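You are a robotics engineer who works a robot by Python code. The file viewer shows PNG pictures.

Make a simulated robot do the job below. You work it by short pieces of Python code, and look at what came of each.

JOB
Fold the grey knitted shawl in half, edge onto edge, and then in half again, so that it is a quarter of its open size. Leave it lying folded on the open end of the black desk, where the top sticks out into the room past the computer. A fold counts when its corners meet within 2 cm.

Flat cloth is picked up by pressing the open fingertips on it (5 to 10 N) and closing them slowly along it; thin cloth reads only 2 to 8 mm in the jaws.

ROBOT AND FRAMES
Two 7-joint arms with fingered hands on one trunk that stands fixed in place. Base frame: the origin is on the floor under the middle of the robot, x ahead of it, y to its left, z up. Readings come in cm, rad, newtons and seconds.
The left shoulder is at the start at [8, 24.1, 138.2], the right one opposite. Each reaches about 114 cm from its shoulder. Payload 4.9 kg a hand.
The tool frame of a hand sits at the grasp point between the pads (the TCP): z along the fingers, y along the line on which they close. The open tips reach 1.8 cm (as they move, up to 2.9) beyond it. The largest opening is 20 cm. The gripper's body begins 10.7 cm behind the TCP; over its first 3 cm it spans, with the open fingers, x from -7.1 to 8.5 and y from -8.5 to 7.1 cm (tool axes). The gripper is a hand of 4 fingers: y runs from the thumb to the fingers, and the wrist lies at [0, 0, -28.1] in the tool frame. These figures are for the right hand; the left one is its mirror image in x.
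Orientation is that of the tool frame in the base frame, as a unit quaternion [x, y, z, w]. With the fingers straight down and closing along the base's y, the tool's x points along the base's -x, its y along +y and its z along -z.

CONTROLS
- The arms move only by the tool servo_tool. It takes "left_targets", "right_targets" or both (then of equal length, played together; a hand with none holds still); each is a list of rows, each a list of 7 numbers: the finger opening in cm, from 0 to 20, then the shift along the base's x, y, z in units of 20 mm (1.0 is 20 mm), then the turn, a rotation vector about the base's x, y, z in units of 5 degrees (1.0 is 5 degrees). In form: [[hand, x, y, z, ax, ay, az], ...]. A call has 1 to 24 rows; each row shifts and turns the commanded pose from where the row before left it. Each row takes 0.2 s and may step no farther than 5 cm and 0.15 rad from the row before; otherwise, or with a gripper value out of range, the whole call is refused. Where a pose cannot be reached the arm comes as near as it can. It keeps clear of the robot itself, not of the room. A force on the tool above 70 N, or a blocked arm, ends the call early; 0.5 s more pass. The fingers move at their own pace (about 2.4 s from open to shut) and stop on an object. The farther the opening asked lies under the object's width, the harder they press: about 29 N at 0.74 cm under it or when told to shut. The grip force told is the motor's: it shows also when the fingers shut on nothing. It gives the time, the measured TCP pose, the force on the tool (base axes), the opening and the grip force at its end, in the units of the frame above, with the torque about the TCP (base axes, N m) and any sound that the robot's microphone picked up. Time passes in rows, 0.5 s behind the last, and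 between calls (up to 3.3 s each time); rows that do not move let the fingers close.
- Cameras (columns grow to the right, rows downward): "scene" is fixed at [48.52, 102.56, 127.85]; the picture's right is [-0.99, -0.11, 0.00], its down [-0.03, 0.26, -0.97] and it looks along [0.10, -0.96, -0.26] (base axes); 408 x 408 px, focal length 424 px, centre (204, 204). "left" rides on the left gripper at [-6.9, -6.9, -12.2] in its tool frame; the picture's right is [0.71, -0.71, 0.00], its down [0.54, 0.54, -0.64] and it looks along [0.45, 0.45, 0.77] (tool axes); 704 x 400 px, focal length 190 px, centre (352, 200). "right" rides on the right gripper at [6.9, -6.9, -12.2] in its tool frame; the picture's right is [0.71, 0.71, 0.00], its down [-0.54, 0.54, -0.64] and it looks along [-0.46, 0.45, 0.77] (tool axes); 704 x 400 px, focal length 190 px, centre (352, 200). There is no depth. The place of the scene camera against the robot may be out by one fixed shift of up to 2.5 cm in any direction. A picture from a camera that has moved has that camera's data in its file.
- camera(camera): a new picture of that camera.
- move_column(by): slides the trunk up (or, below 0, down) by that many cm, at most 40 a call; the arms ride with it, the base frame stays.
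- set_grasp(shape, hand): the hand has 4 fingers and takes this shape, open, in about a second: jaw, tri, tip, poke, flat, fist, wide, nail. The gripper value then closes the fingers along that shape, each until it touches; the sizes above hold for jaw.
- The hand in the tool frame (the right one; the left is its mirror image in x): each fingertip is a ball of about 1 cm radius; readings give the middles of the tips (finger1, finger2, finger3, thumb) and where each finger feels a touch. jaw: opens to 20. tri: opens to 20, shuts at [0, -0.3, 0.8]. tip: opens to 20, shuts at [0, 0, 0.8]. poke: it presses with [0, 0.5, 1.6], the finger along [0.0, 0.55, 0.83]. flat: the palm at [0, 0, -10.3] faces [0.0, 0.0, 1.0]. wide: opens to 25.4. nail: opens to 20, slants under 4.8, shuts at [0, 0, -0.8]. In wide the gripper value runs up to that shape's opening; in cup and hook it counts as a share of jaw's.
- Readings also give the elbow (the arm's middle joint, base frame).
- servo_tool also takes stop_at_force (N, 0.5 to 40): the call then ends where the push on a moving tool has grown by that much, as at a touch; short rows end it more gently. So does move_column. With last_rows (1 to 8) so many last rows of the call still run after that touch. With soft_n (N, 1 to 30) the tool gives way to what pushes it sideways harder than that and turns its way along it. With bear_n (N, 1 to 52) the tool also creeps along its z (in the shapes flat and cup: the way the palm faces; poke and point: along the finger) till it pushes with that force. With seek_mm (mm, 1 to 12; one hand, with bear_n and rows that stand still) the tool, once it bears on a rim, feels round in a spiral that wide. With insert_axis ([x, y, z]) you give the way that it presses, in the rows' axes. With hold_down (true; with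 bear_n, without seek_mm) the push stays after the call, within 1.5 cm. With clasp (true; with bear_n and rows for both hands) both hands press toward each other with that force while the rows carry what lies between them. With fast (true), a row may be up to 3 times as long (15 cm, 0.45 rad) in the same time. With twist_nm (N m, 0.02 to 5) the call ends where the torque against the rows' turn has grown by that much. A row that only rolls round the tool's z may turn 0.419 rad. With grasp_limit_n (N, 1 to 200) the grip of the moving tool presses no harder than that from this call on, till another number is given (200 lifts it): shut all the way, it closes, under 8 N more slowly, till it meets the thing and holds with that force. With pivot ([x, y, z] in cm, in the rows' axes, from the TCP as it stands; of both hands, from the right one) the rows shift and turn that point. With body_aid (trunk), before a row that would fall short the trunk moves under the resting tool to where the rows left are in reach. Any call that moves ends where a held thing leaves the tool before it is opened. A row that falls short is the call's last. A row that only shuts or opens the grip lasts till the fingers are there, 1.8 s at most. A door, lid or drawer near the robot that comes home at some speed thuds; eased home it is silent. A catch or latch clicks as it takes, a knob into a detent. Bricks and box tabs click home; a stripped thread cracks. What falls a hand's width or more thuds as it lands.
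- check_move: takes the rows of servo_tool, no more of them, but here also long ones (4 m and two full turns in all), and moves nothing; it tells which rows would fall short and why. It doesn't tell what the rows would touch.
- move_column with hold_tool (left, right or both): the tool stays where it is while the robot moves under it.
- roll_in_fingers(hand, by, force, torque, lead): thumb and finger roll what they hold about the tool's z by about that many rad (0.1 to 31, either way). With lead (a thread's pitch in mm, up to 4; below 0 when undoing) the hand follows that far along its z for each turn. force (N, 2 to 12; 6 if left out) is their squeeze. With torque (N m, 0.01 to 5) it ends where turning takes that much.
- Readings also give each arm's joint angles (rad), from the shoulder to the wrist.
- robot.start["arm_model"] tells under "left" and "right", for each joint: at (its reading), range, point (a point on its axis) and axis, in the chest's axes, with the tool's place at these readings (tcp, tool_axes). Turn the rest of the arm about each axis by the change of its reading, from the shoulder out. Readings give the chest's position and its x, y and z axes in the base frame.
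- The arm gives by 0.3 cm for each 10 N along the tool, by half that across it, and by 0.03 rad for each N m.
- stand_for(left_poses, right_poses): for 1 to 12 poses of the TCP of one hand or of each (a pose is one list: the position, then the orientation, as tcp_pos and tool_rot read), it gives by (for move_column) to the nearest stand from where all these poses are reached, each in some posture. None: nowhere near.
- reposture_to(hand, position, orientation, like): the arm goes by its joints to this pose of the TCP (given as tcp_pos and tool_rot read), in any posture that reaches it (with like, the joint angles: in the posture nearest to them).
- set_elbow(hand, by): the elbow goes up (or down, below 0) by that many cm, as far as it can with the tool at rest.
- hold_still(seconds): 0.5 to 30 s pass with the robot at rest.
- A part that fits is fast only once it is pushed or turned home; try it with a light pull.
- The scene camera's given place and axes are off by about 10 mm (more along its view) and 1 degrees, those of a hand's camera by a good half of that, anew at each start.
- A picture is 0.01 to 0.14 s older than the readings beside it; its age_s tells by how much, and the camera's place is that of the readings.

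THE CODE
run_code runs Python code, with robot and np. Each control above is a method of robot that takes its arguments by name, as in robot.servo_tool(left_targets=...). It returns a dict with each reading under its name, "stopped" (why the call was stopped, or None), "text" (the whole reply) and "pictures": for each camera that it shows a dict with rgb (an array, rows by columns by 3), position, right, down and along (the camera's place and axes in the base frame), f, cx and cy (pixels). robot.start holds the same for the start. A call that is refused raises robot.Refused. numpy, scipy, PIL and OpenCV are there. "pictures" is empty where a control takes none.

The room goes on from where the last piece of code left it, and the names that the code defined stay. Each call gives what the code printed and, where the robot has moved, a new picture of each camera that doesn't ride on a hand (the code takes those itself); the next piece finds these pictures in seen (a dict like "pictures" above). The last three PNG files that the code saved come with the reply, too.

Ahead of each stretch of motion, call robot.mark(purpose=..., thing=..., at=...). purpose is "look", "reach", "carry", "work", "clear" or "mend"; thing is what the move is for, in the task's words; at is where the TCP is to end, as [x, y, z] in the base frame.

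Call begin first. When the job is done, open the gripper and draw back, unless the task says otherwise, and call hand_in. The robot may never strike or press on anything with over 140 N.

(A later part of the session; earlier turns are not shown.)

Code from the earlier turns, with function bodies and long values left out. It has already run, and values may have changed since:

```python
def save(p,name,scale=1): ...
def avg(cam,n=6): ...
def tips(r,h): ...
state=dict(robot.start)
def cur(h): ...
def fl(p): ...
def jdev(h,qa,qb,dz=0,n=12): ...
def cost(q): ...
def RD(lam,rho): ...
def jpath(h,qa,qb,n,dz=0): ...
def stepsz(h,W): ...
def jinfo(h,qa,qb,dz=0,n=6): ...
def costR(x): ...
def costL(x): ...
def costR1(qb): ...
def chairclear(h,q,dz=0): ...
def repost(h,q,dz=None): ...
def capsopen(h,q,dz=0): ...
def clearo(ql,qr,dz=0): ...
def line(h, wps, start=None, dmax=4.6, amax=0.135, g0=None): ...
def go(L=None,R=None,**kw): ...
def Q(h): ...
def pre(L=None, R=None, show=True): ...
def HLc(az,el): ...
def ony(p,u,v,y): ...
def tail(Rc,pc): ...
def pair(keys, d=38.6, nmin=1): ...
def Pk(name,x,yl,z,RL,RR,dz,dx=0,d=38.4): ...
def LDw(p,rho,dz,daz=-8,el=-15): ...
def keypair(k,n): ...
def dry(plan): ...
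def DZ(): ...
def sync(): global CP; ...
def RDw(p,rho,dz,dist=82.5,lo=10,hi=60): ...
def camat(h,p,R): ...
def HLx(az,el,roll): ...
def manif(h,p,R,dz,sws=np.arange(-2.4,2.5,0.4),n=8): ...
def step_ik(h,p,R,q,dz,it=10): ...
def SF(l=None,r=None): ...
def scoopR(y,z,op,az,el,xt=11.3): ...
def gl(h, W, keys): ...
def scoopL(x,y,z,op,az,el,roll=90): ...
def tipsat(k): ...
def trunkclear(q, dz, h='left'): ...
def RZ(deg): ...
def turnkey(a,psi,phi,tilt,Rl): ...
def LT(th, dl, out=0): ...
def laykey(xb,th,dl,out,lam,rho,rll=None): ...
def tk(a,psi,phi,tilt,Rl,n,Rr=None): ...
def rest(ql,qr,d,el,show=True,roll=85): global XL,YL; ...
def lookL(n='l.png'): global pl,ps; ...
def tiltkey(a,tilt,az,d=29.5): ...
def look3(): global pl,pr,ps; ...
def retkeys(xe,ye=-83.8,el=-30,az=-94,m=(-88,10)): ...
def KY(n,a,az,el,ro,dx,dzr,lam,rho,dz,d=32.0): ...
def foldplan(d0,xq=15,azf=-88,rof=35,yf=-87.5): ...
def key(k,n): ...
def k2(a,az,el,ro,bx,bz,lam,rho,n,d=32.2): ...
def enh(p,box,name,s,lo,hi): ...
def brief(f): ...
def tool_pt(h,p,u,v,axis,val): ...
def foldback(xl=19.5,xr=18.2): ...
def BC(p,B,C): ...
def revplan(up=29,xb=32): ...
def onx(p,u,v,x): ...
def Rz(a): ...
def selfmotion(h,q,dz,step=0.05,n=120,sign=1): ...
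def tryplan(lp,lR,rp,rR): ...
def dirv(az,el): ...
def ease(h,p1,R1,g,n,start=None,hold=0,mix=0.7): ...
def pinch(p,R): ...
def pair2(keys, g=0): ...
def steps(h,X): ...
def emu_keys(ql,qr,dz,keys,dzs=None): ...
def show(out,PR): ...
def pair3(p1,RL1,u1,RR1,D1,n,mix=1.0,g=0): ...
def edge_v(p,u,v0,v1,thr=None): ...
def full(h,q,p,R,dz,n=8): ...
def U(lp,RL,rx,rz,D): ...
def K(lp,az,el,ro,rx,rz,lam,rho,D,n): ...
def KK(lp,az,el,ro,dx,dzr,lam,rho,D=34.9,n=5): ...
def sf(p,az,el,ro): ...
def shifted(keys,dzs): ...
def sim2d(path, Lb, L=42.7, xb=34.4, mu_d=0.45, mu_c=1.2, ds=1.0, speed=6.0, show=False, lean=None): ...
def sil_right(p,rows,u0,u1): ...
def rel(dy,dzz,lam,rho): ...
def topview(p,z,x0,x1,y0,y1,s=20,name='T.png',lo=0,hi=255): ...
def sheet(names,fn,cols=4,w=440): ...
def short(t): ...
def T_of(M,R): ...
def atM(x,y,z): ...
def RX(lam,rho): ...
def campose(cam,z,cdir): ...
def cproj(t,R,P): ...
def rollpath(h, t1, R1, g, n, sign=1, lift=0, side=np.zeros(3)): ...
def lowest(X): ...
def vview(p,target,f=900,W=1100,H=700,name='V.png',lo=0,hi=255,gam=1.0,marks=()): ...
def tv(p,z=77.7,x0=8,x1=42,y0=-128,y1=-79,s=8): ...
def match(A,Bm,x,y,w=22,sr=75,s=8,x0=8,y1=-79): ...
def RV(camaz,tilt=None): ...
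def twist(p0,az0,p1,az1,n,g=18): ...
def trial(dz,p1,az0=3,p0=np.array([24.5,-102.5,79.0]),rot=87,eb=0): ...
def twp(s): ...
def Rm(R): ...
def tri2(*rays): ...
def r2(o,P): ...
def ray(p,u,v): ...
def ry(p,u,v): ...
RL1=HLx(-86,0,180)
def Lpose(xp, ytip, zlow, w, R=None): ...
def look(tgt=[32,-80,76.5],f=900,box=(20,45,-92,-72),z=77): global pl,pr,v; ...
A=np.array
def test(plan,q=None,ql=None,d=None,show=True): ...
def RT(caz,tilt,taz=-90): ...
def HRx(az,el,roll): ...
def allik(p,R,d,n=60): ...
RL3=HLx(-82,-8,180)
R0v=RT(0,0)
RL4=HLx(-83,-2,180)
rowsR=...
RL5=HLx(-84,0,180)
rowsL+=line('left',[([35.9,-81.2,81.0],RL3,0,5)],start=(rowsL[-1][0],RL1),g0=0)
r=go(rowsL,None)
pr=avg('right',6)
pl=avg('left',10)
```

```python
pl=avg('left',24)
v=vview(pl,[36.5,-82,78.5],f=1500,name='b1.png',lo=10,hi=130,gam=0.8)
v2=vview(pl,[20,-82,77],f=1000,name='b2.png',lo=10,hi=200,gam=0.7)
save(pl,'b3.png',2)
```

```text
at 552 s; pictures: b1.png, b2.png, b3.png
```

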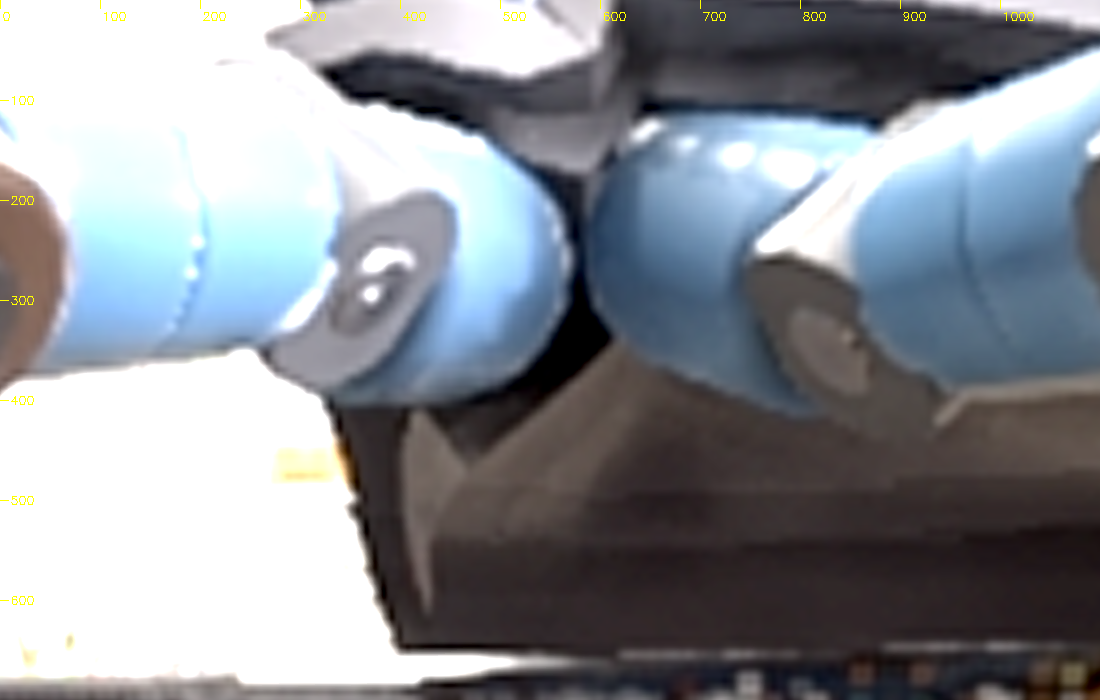

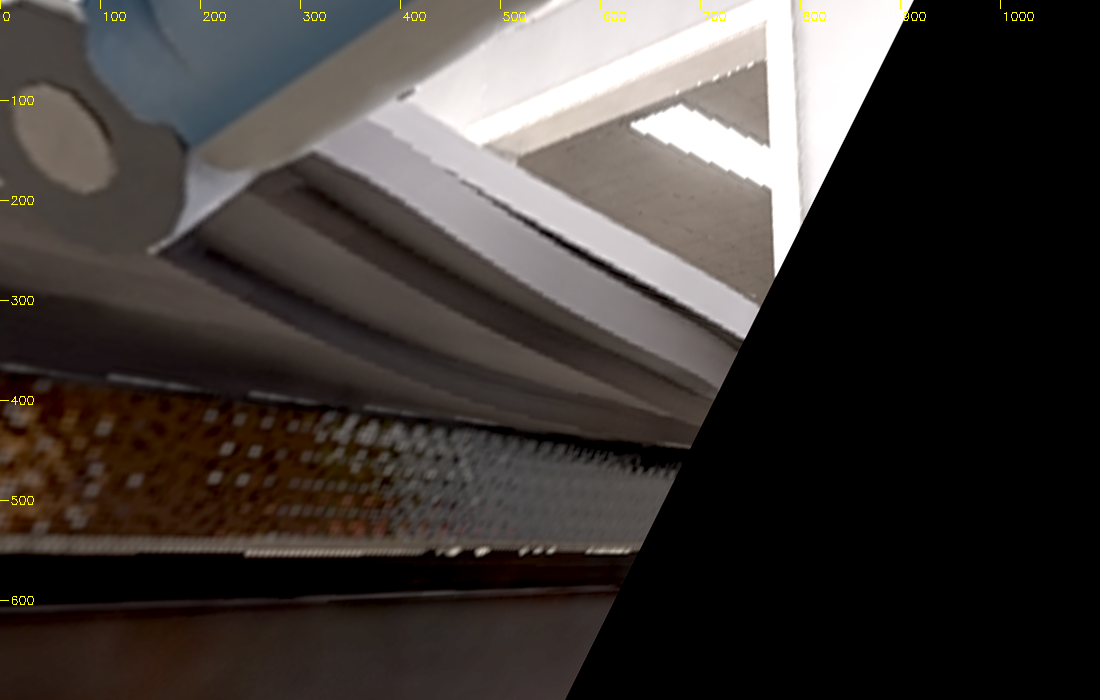

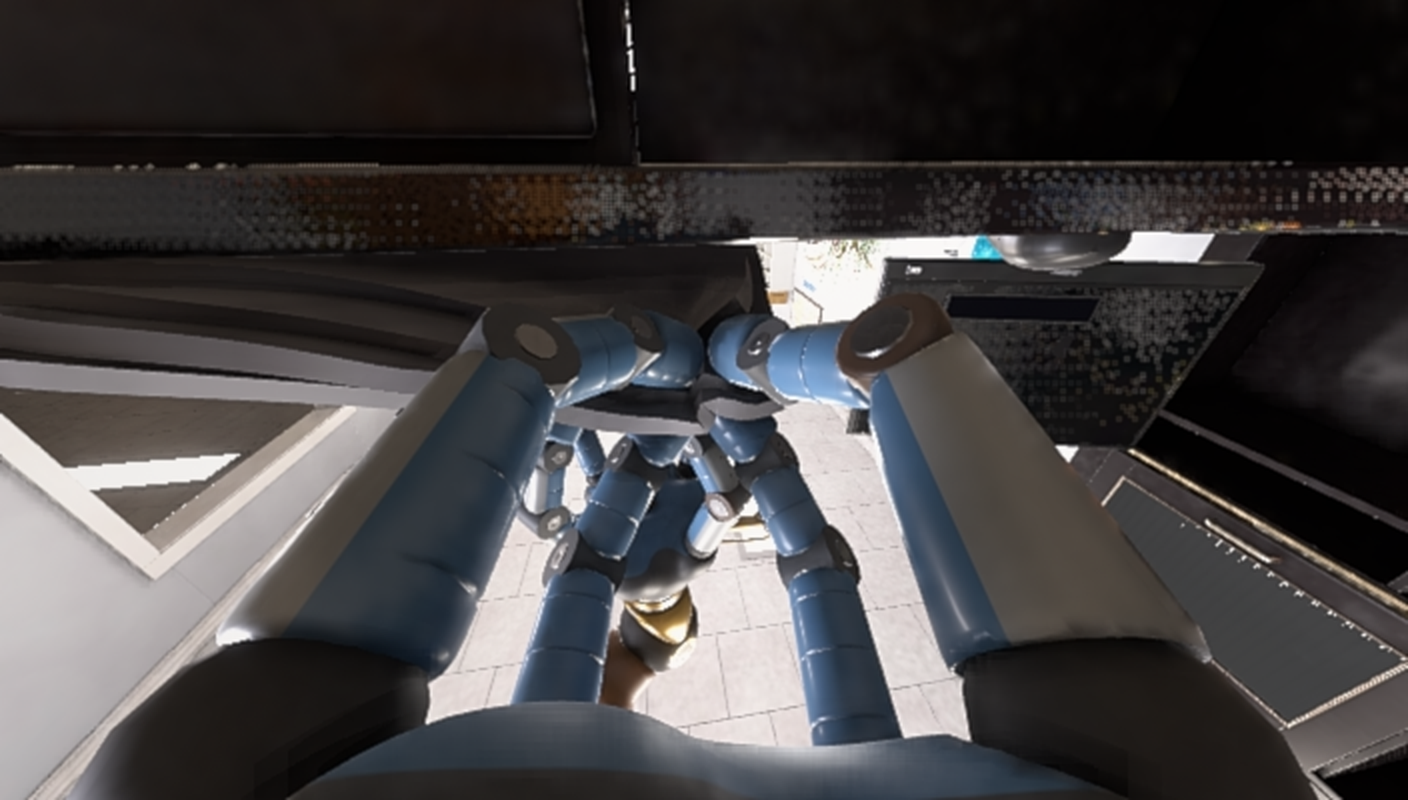

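```python
for uv in [(420,410),(468,465),(425,600),(330,400),(360,520),(610,345)]:
    print(uv,[ony(v,*uv,y_).round(1) for y_ in (-82,-83,-85)])
rowsL=ease('left',[35.6,-82.0,83.6],HLx(-82,-10,180),0,5)
pre(rowsL,None)
robot.mark(purpose='mend',thing='upper three corners of the grey knitted shawl',at=[35.6,-82,83.6])
r=go(rowsL,None)
print(short(r['text'])); print(tips(state,'left'))
pr=avg('right',6);pl=avg('left',12);print(pl['position'])
v=vview(pl,[35,-82,78],f=900,name='b1.png',lo=0,hi=180,gam=0.6)
v2=vview(pl,[20,-82,77],f=900,name='b2.png',lo=10,hi=200,gam=0.7)
topview(pr,76,26,46,-104,-76,36,'b3.png',40,240)
```

```text
(420, 410) [array([ 37.9, -82. ,  77.9]), array([ 38.1, -83. ,  78.3]), array([ 38.6, -85. ,  79. ])]
(468, 465) [array([ 37.3, -82. ,  77.3]), array([ 37.6, -83. ,  77.6]), array([ 38. , -85. ,  78.2])]
(425, 600) [array([ 37.7, -82. ,  75.9]), array([ 38. , -83. ,  76.2]), array([ 38.5, -85. ,  76.6])]
(330, 400) [array([ 38.8, -82. ,  78.1]), array([ 39.2, -83. ,  78.4]), array([ 39.8, -85. ,  79.2])]
(360, 520) [array([ 38.4, -82. ,  76.8]), array([ 38.8, -83. ,  77. ]), array([ 39.4, -85. ,  77.6])]
(610, 345) [array([ 35.9, -82. ,  78.5]), array([ 36. , -83. ,  78.9]), array([ 36.2, -85. ,  79.7])]
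left 5 [-0.92  1.53 -1.91  0.77 -0.12 -0.25  1.18] e0.04 (0.63, 2) [ 32. -14.  98.]
right 5 [ 1.83  2.07 -1.96  1.38  2.15 -1.32  1.73] e0.00 (0.04, 1) [  1. -64. 122.]
clear (np.float64(3.1), 'fing', 'fing') | every row is in reach
t 553.0 stopped None dz -35.9
  left [35.5, -81.98, 83.58] q [-0.92  1.52 -1.9   0.78 -0.12 -0.27  1.17] el [32.05, -13.67, 98.97] w 2.76 gf 15.0 F [-0.8, -0.2, 0.3]
  right [32.48, -90.99, 85.94] q [ 1.83  2.07 -1.96  1.38  2.15 -1.32  1.73] el [1.3, -63.65, 122.46] w 7.1 gf 0.0 F [-0.3, 0.4, 0.9]
   ["left joints allow a turn about the tool's z of: [5.061, -4.887]", 'stops so far: 1']
t: 553.0 left_tcp_pos: [35.5, -81.98, 83.58] left_tool_rot: [0.728, -0.24, 0.288, 0.574] left_ft_for
[[ 34.63 -82.26  82.34]
 [ 34.56 -82.78  84.74]
 [ 36.6  -82.37  84.64]
 [ 36.91 -82.13  82.12]]
[ 33.53 -68.37  76.04]
at 553 s; pictures: scene, b1.png, b2.png, b3.png
```

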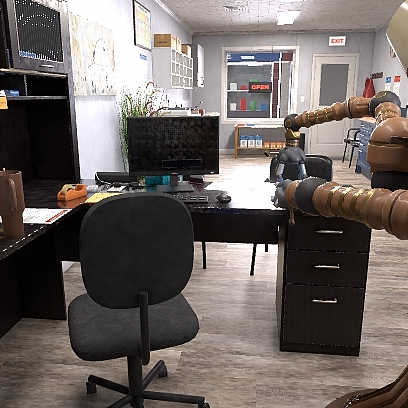

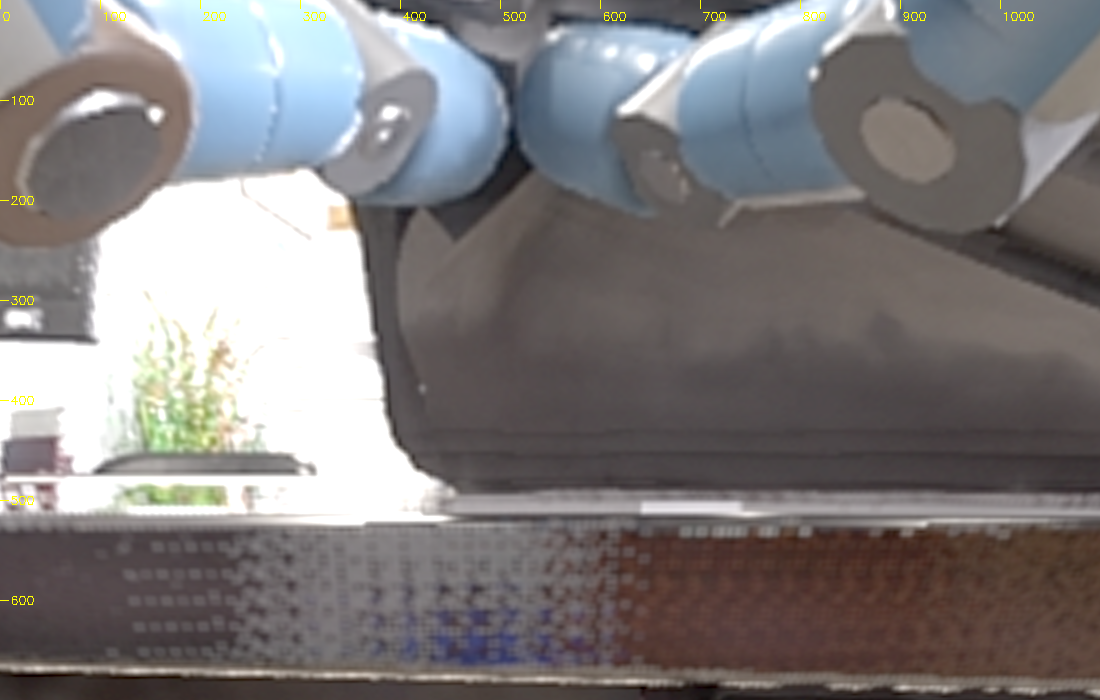

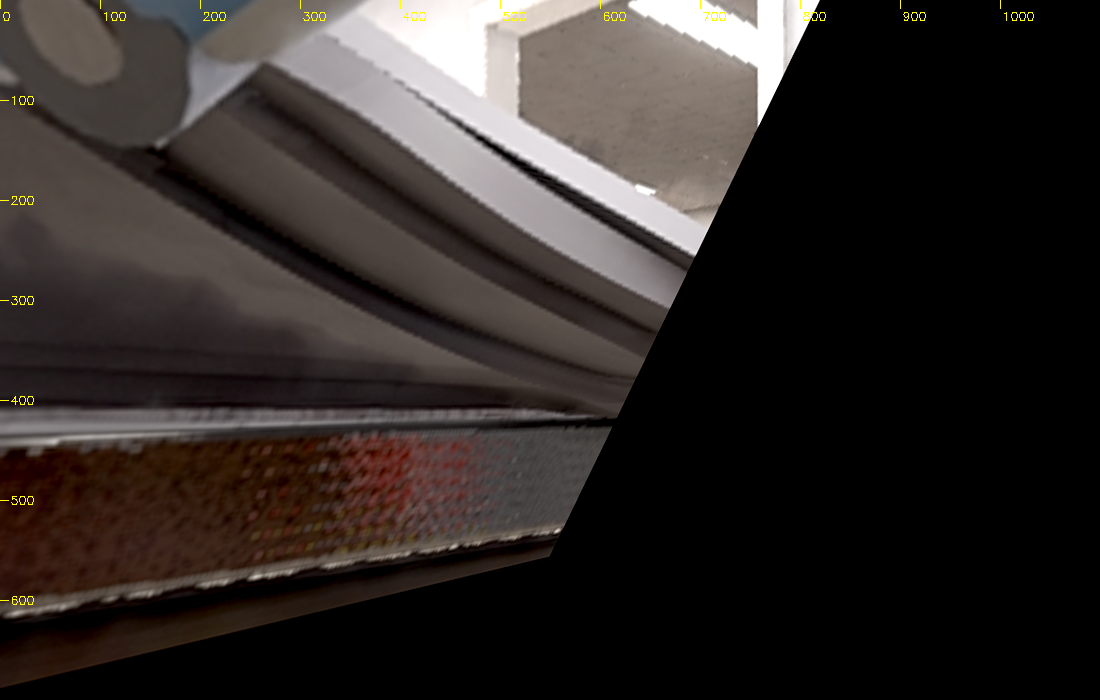

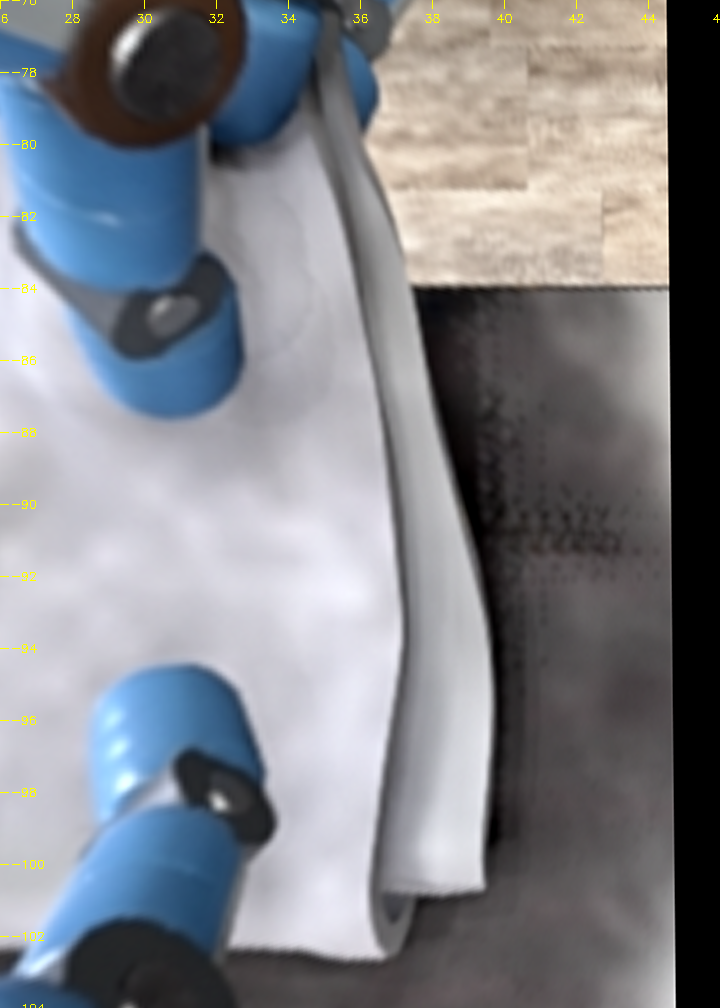

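```python
rowsL=line('left',[([35.9,-81.1,80.5],RL3,0,3),([36.0,-80.4,77.7],RL1,0,4)],g0=0)
rowsL+=[(A([36.0,-80.35,77.5]),RL1,4.4),(A([35.8,-80.2,77.1]),RL1,5.3),(A([35.6,-79.9,76.6]),RL1,6.2),(A([35.3,-79.5,76.0]),RL1,7.2),(A([35.2,-79.3,75.8]),RL1,7.6)]
pre(rowsL,None)
robot.mark(purpose='mend',thing='corners of the grey knitted shawl',at=[35.2,-79.3,75.8])
r=go(rowsL,None)
print(short(r['text'])); print(tips(state,'left'))
pr=avg('right',6);pl=avg('left',12);print(pl['position'])
v=vview(pl,[36,-81,76],f=1000,name='b1.png',lo=0,hi=180,gam=0.6)
v2=vview(pr,[37,-81,76],f=1500,name='b2.png',lo=40,hi=240)
topview(pr,76,26,46,-94,-74,44,'b3.png',40,240)
```

```text
left 12 [-0.92  1.06 -1.07  0.74 -1.65 -0.09  1.75] e0.05 (0.65, 4) [ 29. -10.  82.]
right 12 [ 1.83  2.07 -1.96  1.38  2.15 -1.32  1.73] e0.00 (0.04, 1) [  1. -64. 122.]
clear (np.float64(3.8), 'fing', 'fing') | every row is in reach
t 557.7 stopped None dz -35.8
  left [35.33, -79.34, 75.91] q [-1.    0.99 -0.76  0.73 -0.6   0.04  0.43] el [26.95, -10.22, 80.14] w 7.41 gf 0.1 F [0.0, 1.0, -0.3]
  right [32.47, -90.99, 85.99] q [ 1.83  2.07 -1.96  1.38  2.15 -1.32  1.73] el [1.9, -63.52, 122.64] w 7.1 gf 0.0 F [-0.1, -0.1, -0.2]
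   ["left joints allow a turn about the tool's z of: [4.014, -4.189]", 'stops so far: 1']
t: 557.7 left_tcp_pos: [35.33, -79.34, 75.91] left_tool_rot: [0.663, -0.248, 0.29, 0.644] left_ft_fo
[[ 32.08 -80.44  72.63]
 [ 31.98 -80.39  79.34]
 [ 38.77 -79.93  79.2 ]
 [ 38.66 -79.94  72.55]]
[ 34.46 -67.16  66.18]
at 558 s; pictures: scene, b1.png, b2.png, b3.png
```

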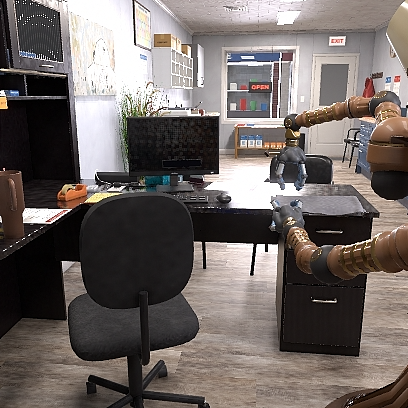

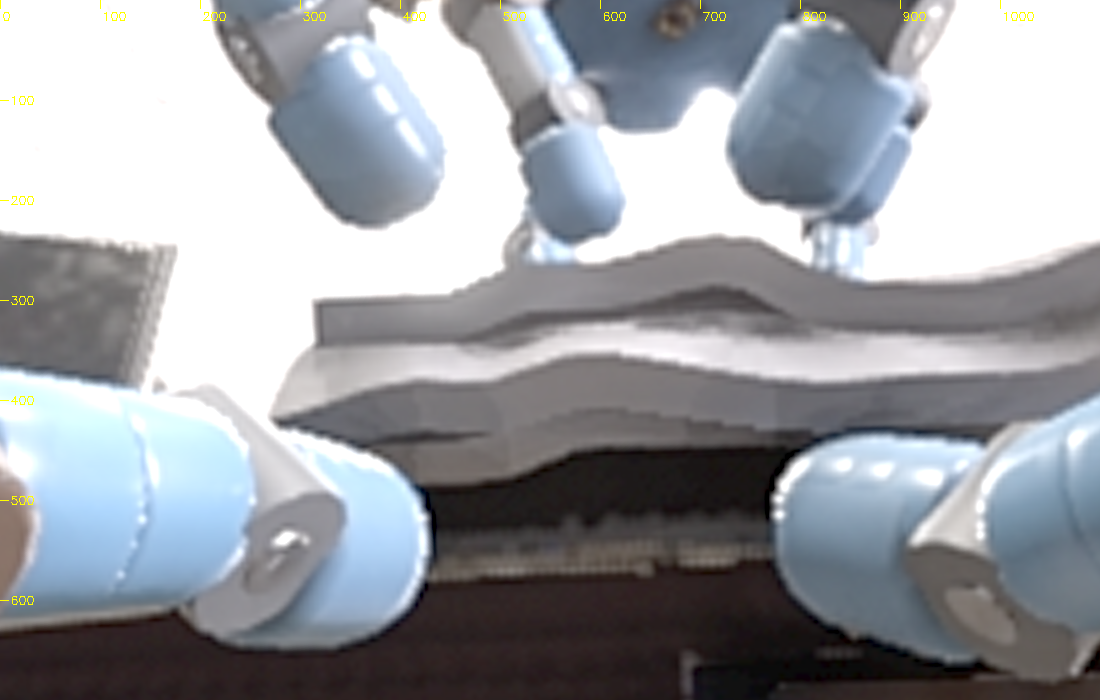

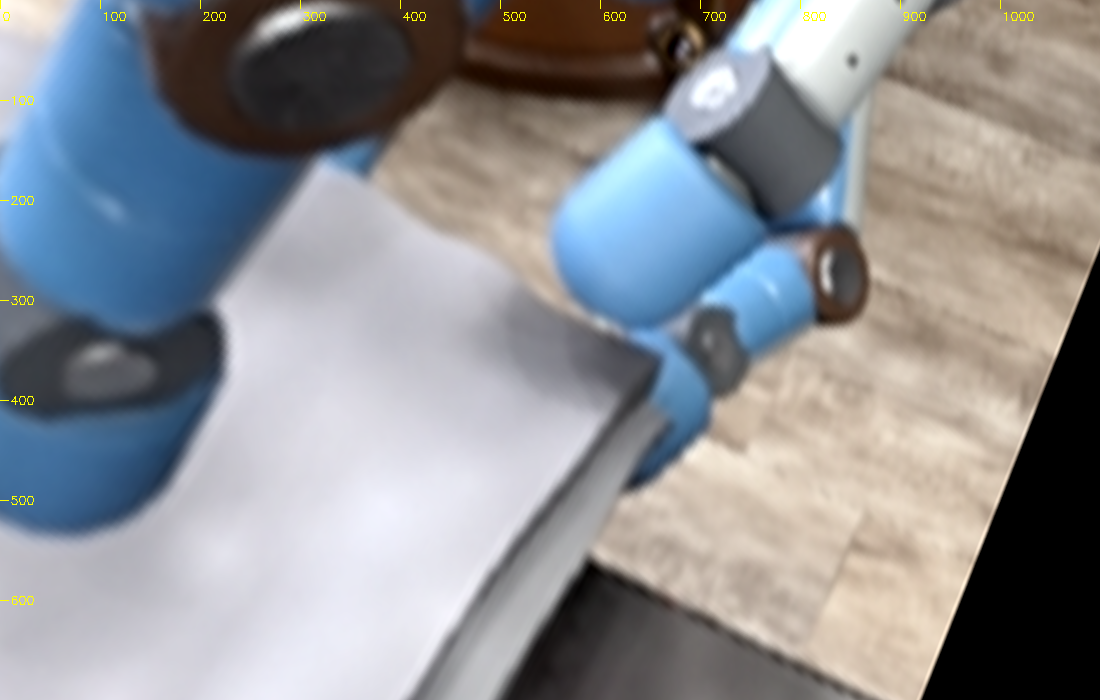

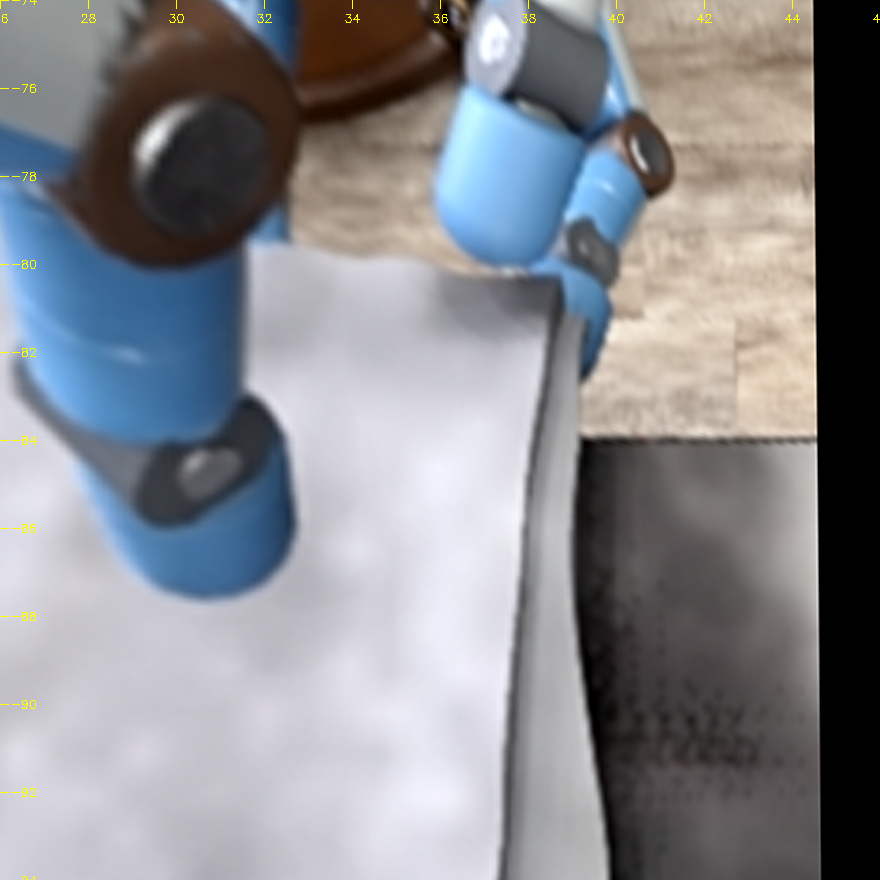

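```python
RL6=HLx(-87.5,0,180)
rowsL=[(A([34.8,-79.8,75.9]),RL6,7.3),(A([34.8,-80.0,76.0]),RL6,7.0),
 (A([35.0,-79.9,76.35]),RL6,6.5),(A([35.3,-79.75,76.8]),RL6,5.9),(A([35.6,-79.55,77.2]),RL6,5.2),(A([36.0,-79.5,77.5]),RL6,4.5),(A([36.3,-79.7,77.65]),RL6,3.8),(A([36.3,-79.75,77.65]),RL6,0)]
rowsL+=line('left',[([36.1,-80.4,81.0],RL3,0,5)],start=(rowsL[-1][0],RL6),g0=0)
pre(rowsL,None)
robot.mark(purpose='reach',thing='upper three corners of the grey knitted shawl',at=[36.1,-80.4,81])
r=go(rowsL,None)
print(short(r['text'])); print(tips(state,'left'))
pr=avg('right',6);pl=avg('left',10);print(pl['position'])
v=vview(pl,[35,-82,77],f=900,name='b1.png',lo=0,hi=180,gam=0.6)
v2=vview(pl,[20,-82,77],f=900,name='b2.png',lo=10,hi=200,gam=0.7)
```

```text
left 13 [-0.85  1.31 -1.48  0.84 -0.12 -0.26  0.68] e0.04 (0.65, 4) [ 33. -12.  90.]
right 13 [ 1.83  2.07 -1.96  1.38  2.15 -1.32  1.73] e0.00 (0.04, 1) [  1. -64. 122.]
clear (np.float64(5.7), 'fing', 'fing') | every row is in reach
t 562.0 stopped None dz -36.1
  left [35.68, -80.37, 81.02] q [-0.86  1.31 -1.49  0.85 -0.14 -0.28  0.7 ] el [32.95, -11.24, 90.73] w 2.62 gf 15.1 F [-0.9, -0.1, 0.1]
  right [32.46, -91.0, 85.99] q [ 1.83  2.08 -1.96  1.38  2.15 -1.32  1.73] el [1.44, -63.64, 121.99] w 7.1 gf 0.1 F [0.2, -0.4, -0.5]
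   ["left joints allow a turn about the tool's z of: [5.061, -5.236]", 'stops so far: 1']
t: 562.0 left_tcp_pos: [35.68, -80.37, 81.02] left_tool_rot: [0.715, -0.241, 0.293, 0.587] left_ft_f
[[ 34.9  -80.7   79.77]
 [ 34.91 -81.05  82.17]
 [ 36.8  -80.77  82.12]
 [ 36.94 -80.44  79.85]]
[ 33.88 -67.03  72.96]
at 562 s; pictures: scene, b1.png, b2.png
```

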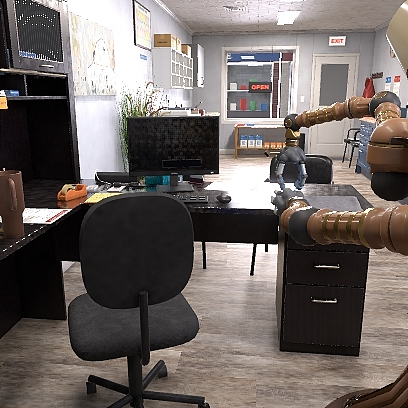

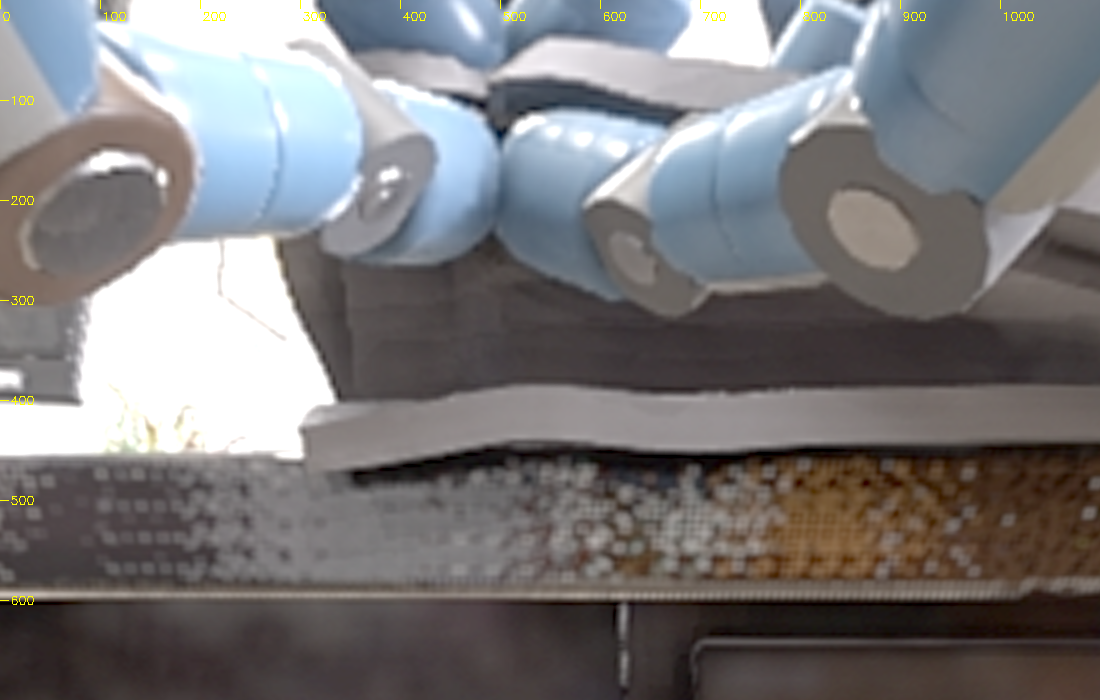

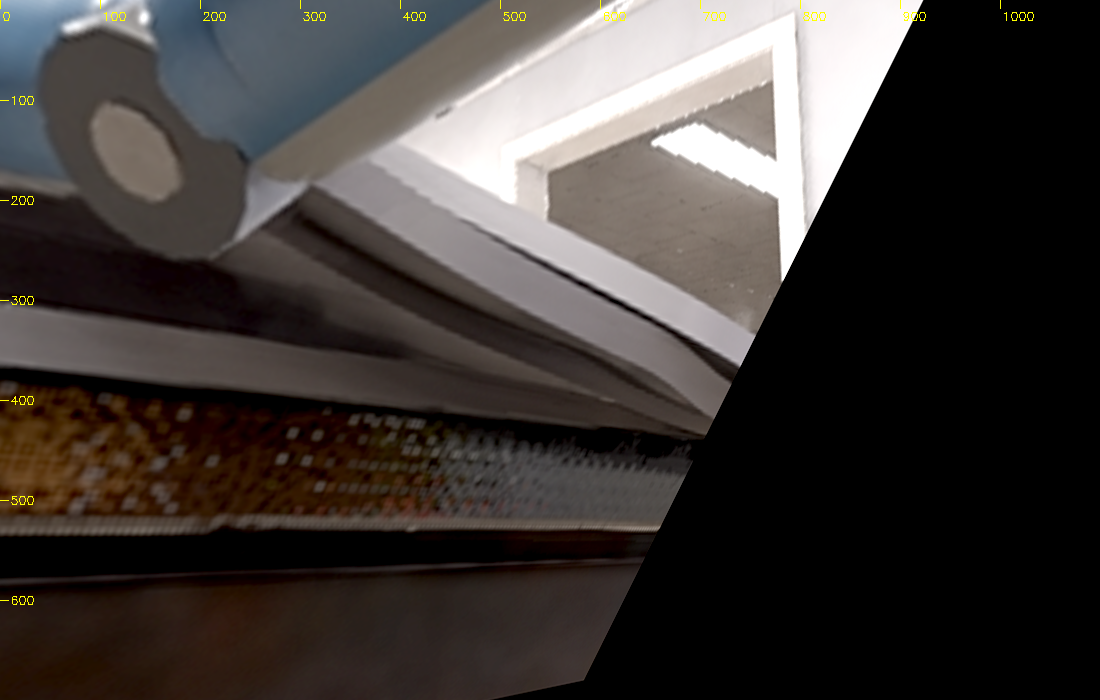

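```python
for uv in [(298,425),(305,470),(320,405),(100,460)]:
    print(uv,[ony(v,*uv,y_).round(1) for y_ in (-81,-82,-83.2)])
pr=avg('right',12)
v2=vview(pr,[38,-82,77],f=1500,name='b2.png',lo=30,hi=240)
topview(pr,76,30,46,-92,-74,50,'b3.png',40,240)
```

```text
(298, 425) [array([ 39. , -81. ,  75.6]), array([ 39.4, -82. ,  75.7]), array([ 39.8, -83.2,  76. ])]
(305, 470) [array([ 38.8, -81. ,  74.8]), array([ 39.2, -82. ,  75. ]), array([ 39.6, -83.2,  75.1])]
(320, 405) [array([ 38.7, -81. ,  75.9]), array([ 39. , -82. ,  76.1]), array([ 39.4, -83.2,  76.3])]
(100, 460) [array([ 42.2, -81. ,  75. ]), array([ 42.8, -82. ,  75.2]), array([ 43.6, -83.2,  75.4])]
at 564 s; pictures: b2.png, b3.png
```

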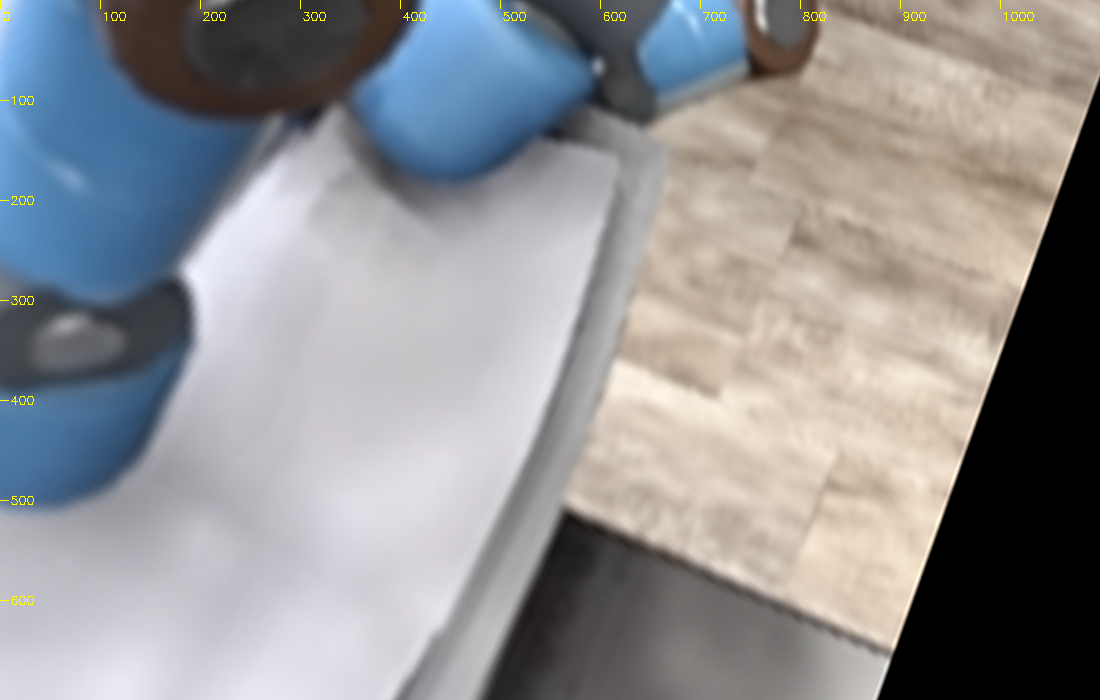

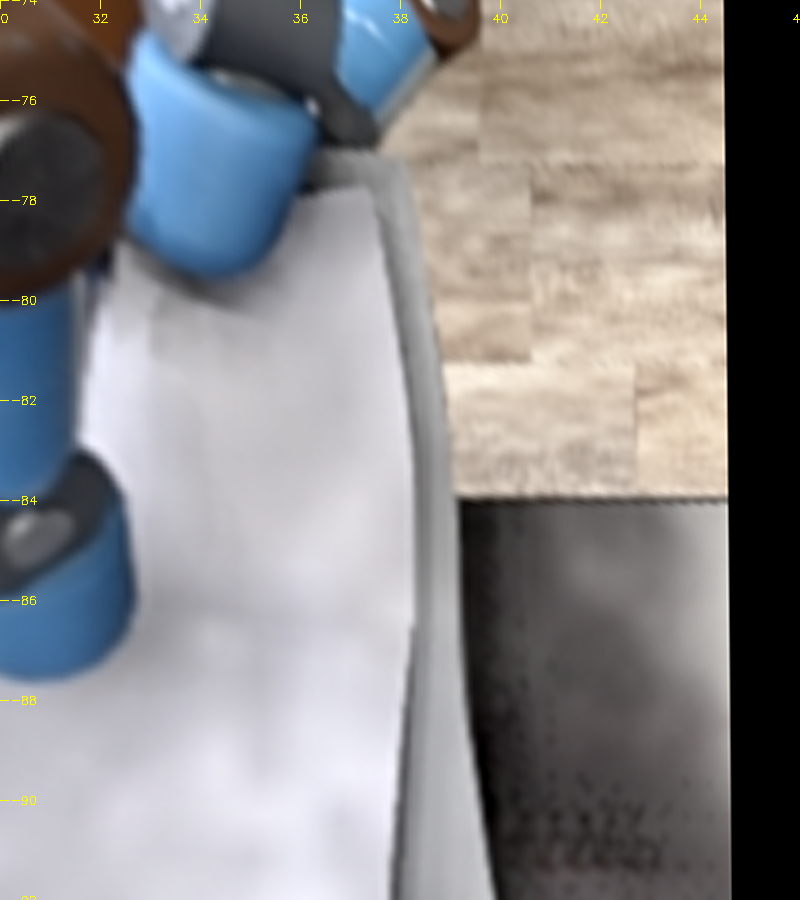

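```python
rowsL=line('left',[([35.8,-82.0,80.9],RL3,0,4),([35.8,-82.5,79.4],RL3,0,4)],g0=0)
rowsR=ease('right',[41.9,-94.6,81.5],R0v,7,8)
pre(rowsL,rowsR)
robot.mark(purpose='mend',thing='upper three corners of the grey knitted shawl',at=[35.8,-82.5,78.3])
r=go(rowsL,rowsR)
rowsL=line('left',[([35.8,-82.6,77.6],RL3,0,6)],g0=0)
r=go(rowsL,None,stop_at_force=3.5)
print(short(r['text'])); print(tips(state,'left'),tips(state,'right'))
pr=avg('right',8);pl=avg('left',8)
v=vview(pl,[36,-82,77],f=900,name='b1.png',lo=0,hi=180,gam=0.6)
save(pr,'b2.png',2)
v2=vview(pr,[38,-85,77],f=1000,name='b3.png',lo=30,hi=240)
```

```text
left 8 [-0.95  1.29 -1.42  0.66 -0.21 -0.18  0.72] e0.03 (0.62, 4) [ 30. -14.  90.]
right 8 [ 1.58  1.93 -2.03  1.07  2.11 -1.38  1.71] e0.05 (0.06, 1) [ 11. -67. 115.]
clear (np.float64(4.6), 'fing', 'fing') | every row is in reach
t 566.2 stopped None dz -36.1
  left [35.97, -82.53, 79.36] q [-0.96  1.28 -1.38  0.65 -0.23 -0.17  0.71] el [29.2, -13.74, 89.92] w 2.5 gf 15.5 F [0.2, 0.3, -0.9]
  right [41.9, -94.7, 81.42] q [ 1.58  1.93 -2.01  1.08  2.1  -1.38  1.72] el [11.07, -66.64, 115.97] w 7.1 gf 0.0 F [0.9, -0.3, 0.1]
   ["left joints allow a turn about the tool's z of: [5.236, -5.411]", "right joints allow a turn about the tool's z of: [1.396, -4.712]", 'stops so far: 1']
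t 567.8 stopped stopped in row 6 (left hand): the force on the tool changed by as much as was asked; the commanded pose now lies on the row's line, as far along as the tool got dz -36.1
  left [35.8, -82.63, 78.32] q [-0.98  1.26 -1.34  0.62 -0.28 -0.15  0.71] el [28.71, -13.72, 89.28] w 2.34 gf 15.6 F [0.4, 0.8, 2.5]
  right [41.9, -94.7, 81.38] q [ 1.59  1.92 -2.01  1.08  2.1  -1.38  1.72] el [11.07, -66.64, 115.97] w 7.1 gf 0.1 F [-0.2, 0.0, 0.3]
   ["left joints allow a turn about the tool's z of: [5.236, -5.411]", 'stops so far: 1', "stopped in row 6 (left hand): the force on the tool changed by as much as was asked; the commanded pose now lies on the row's line, as far along as the tool got"]
t: 567.8 left_tcp_pos: [35.8, -82.63, 78.32] left_tool_rot: [0.715, -0.241, 0.292, 0.588] left_ft_fo
[[ 35.17 -82.97  77.19]
 [ 35.03 -83.31  79.48]
 [ 36.96 -83.13  79.48]
 [ 36.91 -82.78  77.19]] [[ 45.01 -98.    80.54]
 [ 38.68 -97.92  80.61]
 [ 38.75 -91.54  80.53]
 [ 45.1  -91.51  80.58]]
at 568 s; pictures: scene, b1.png, b2.png, b3.png
```

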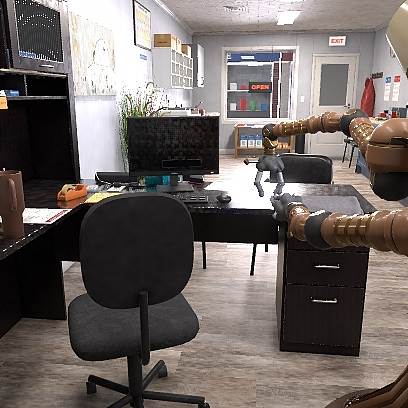

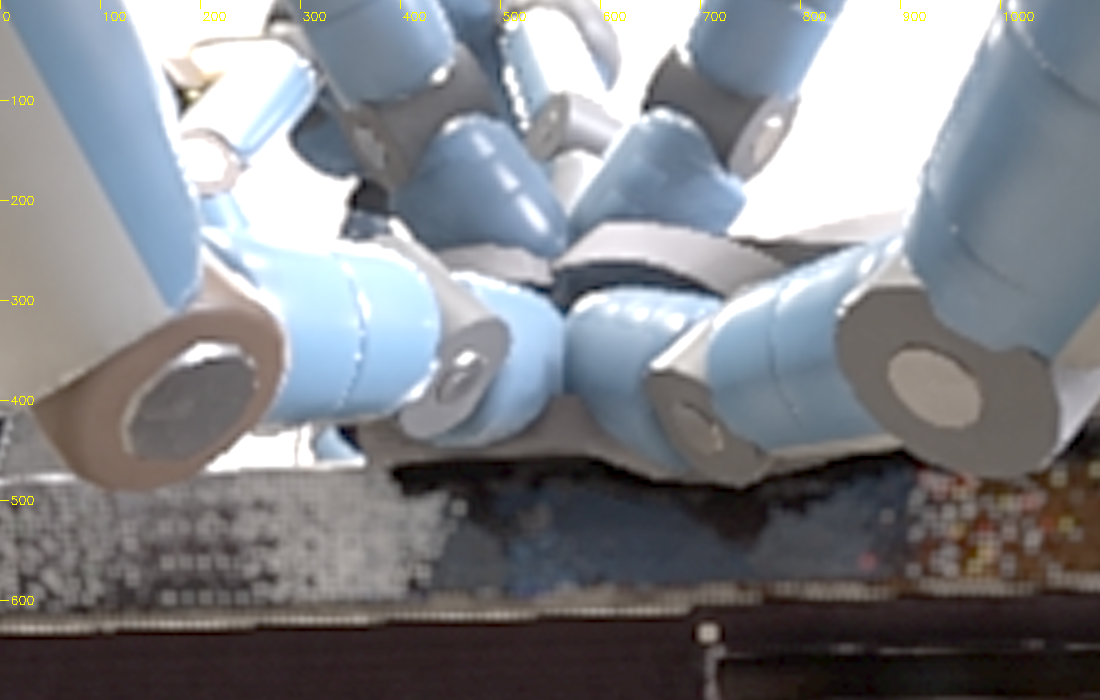

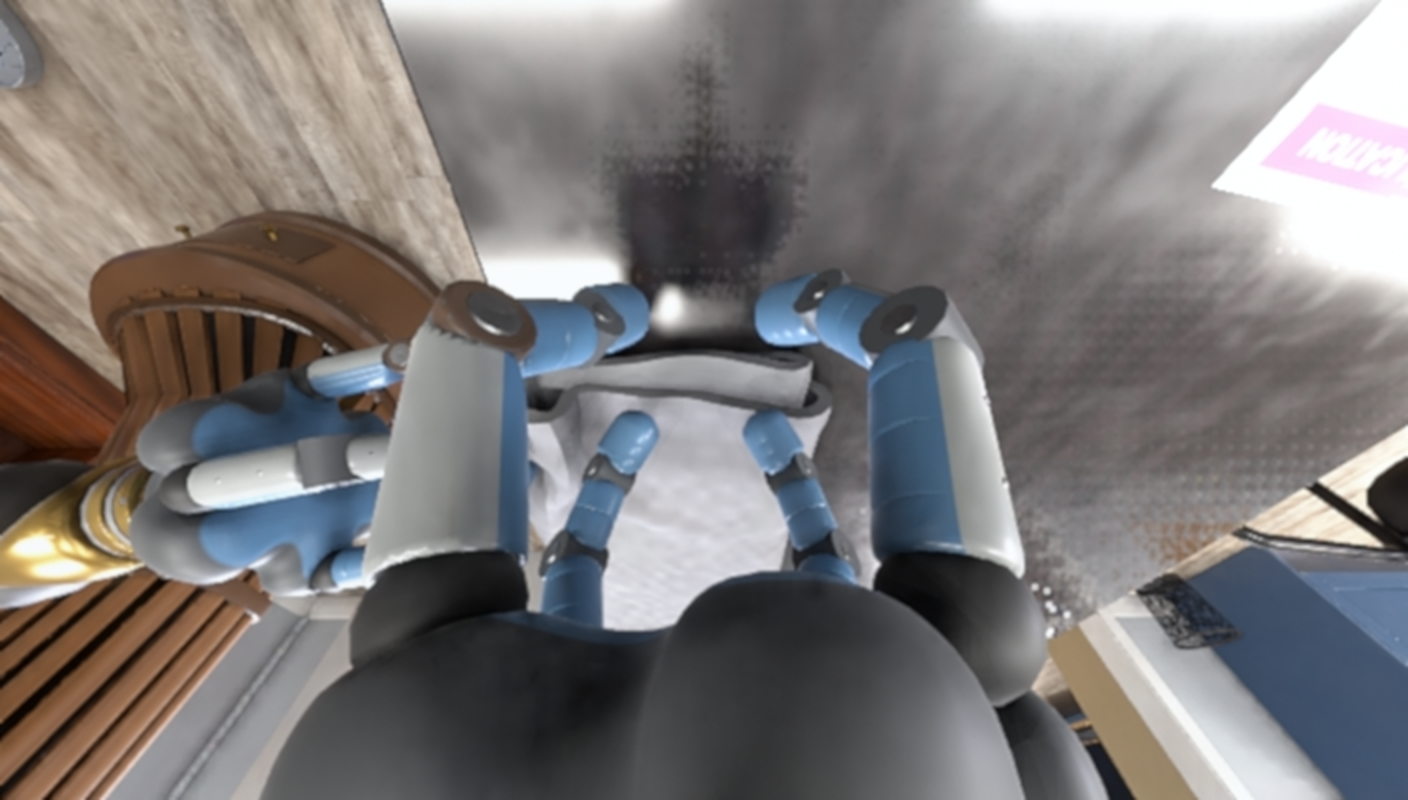

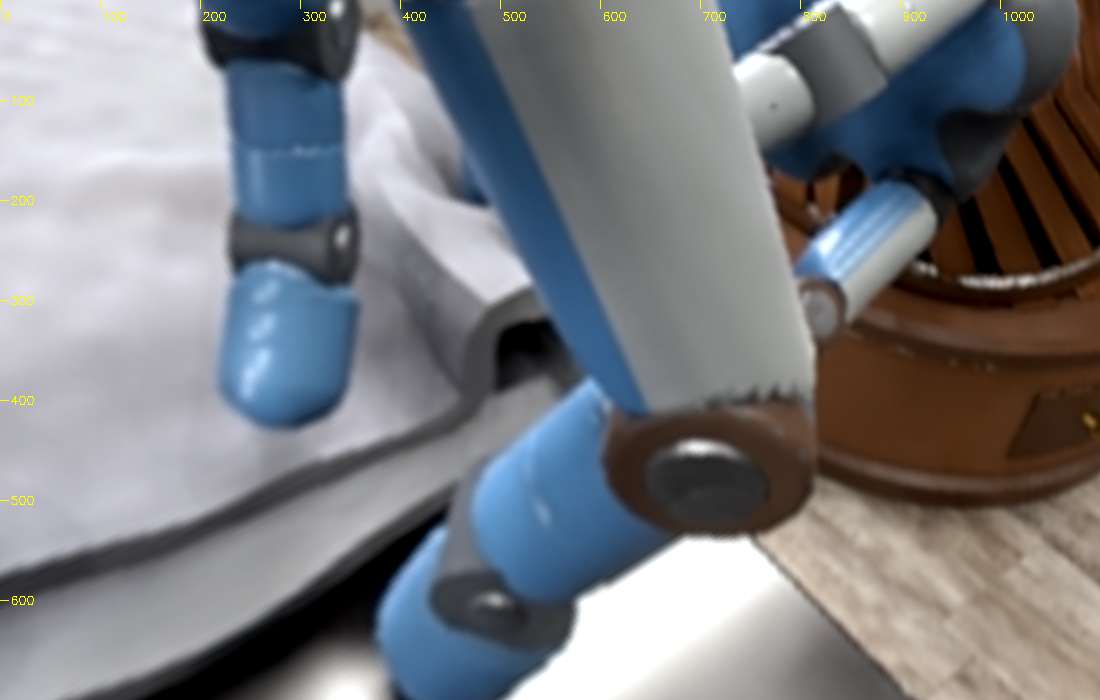

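```python
pr=avg('right',12)
enh(pr,(255,160,425,250),'b1.png',7,20,240)
topview(pr,77,30,46,-106,-80,40,'b2.png',30,240)
print(pr['position'])
```

```text
[ 51.67 -94.67  93.66]
at 572 s; pictures: b1.png, b2.png
```

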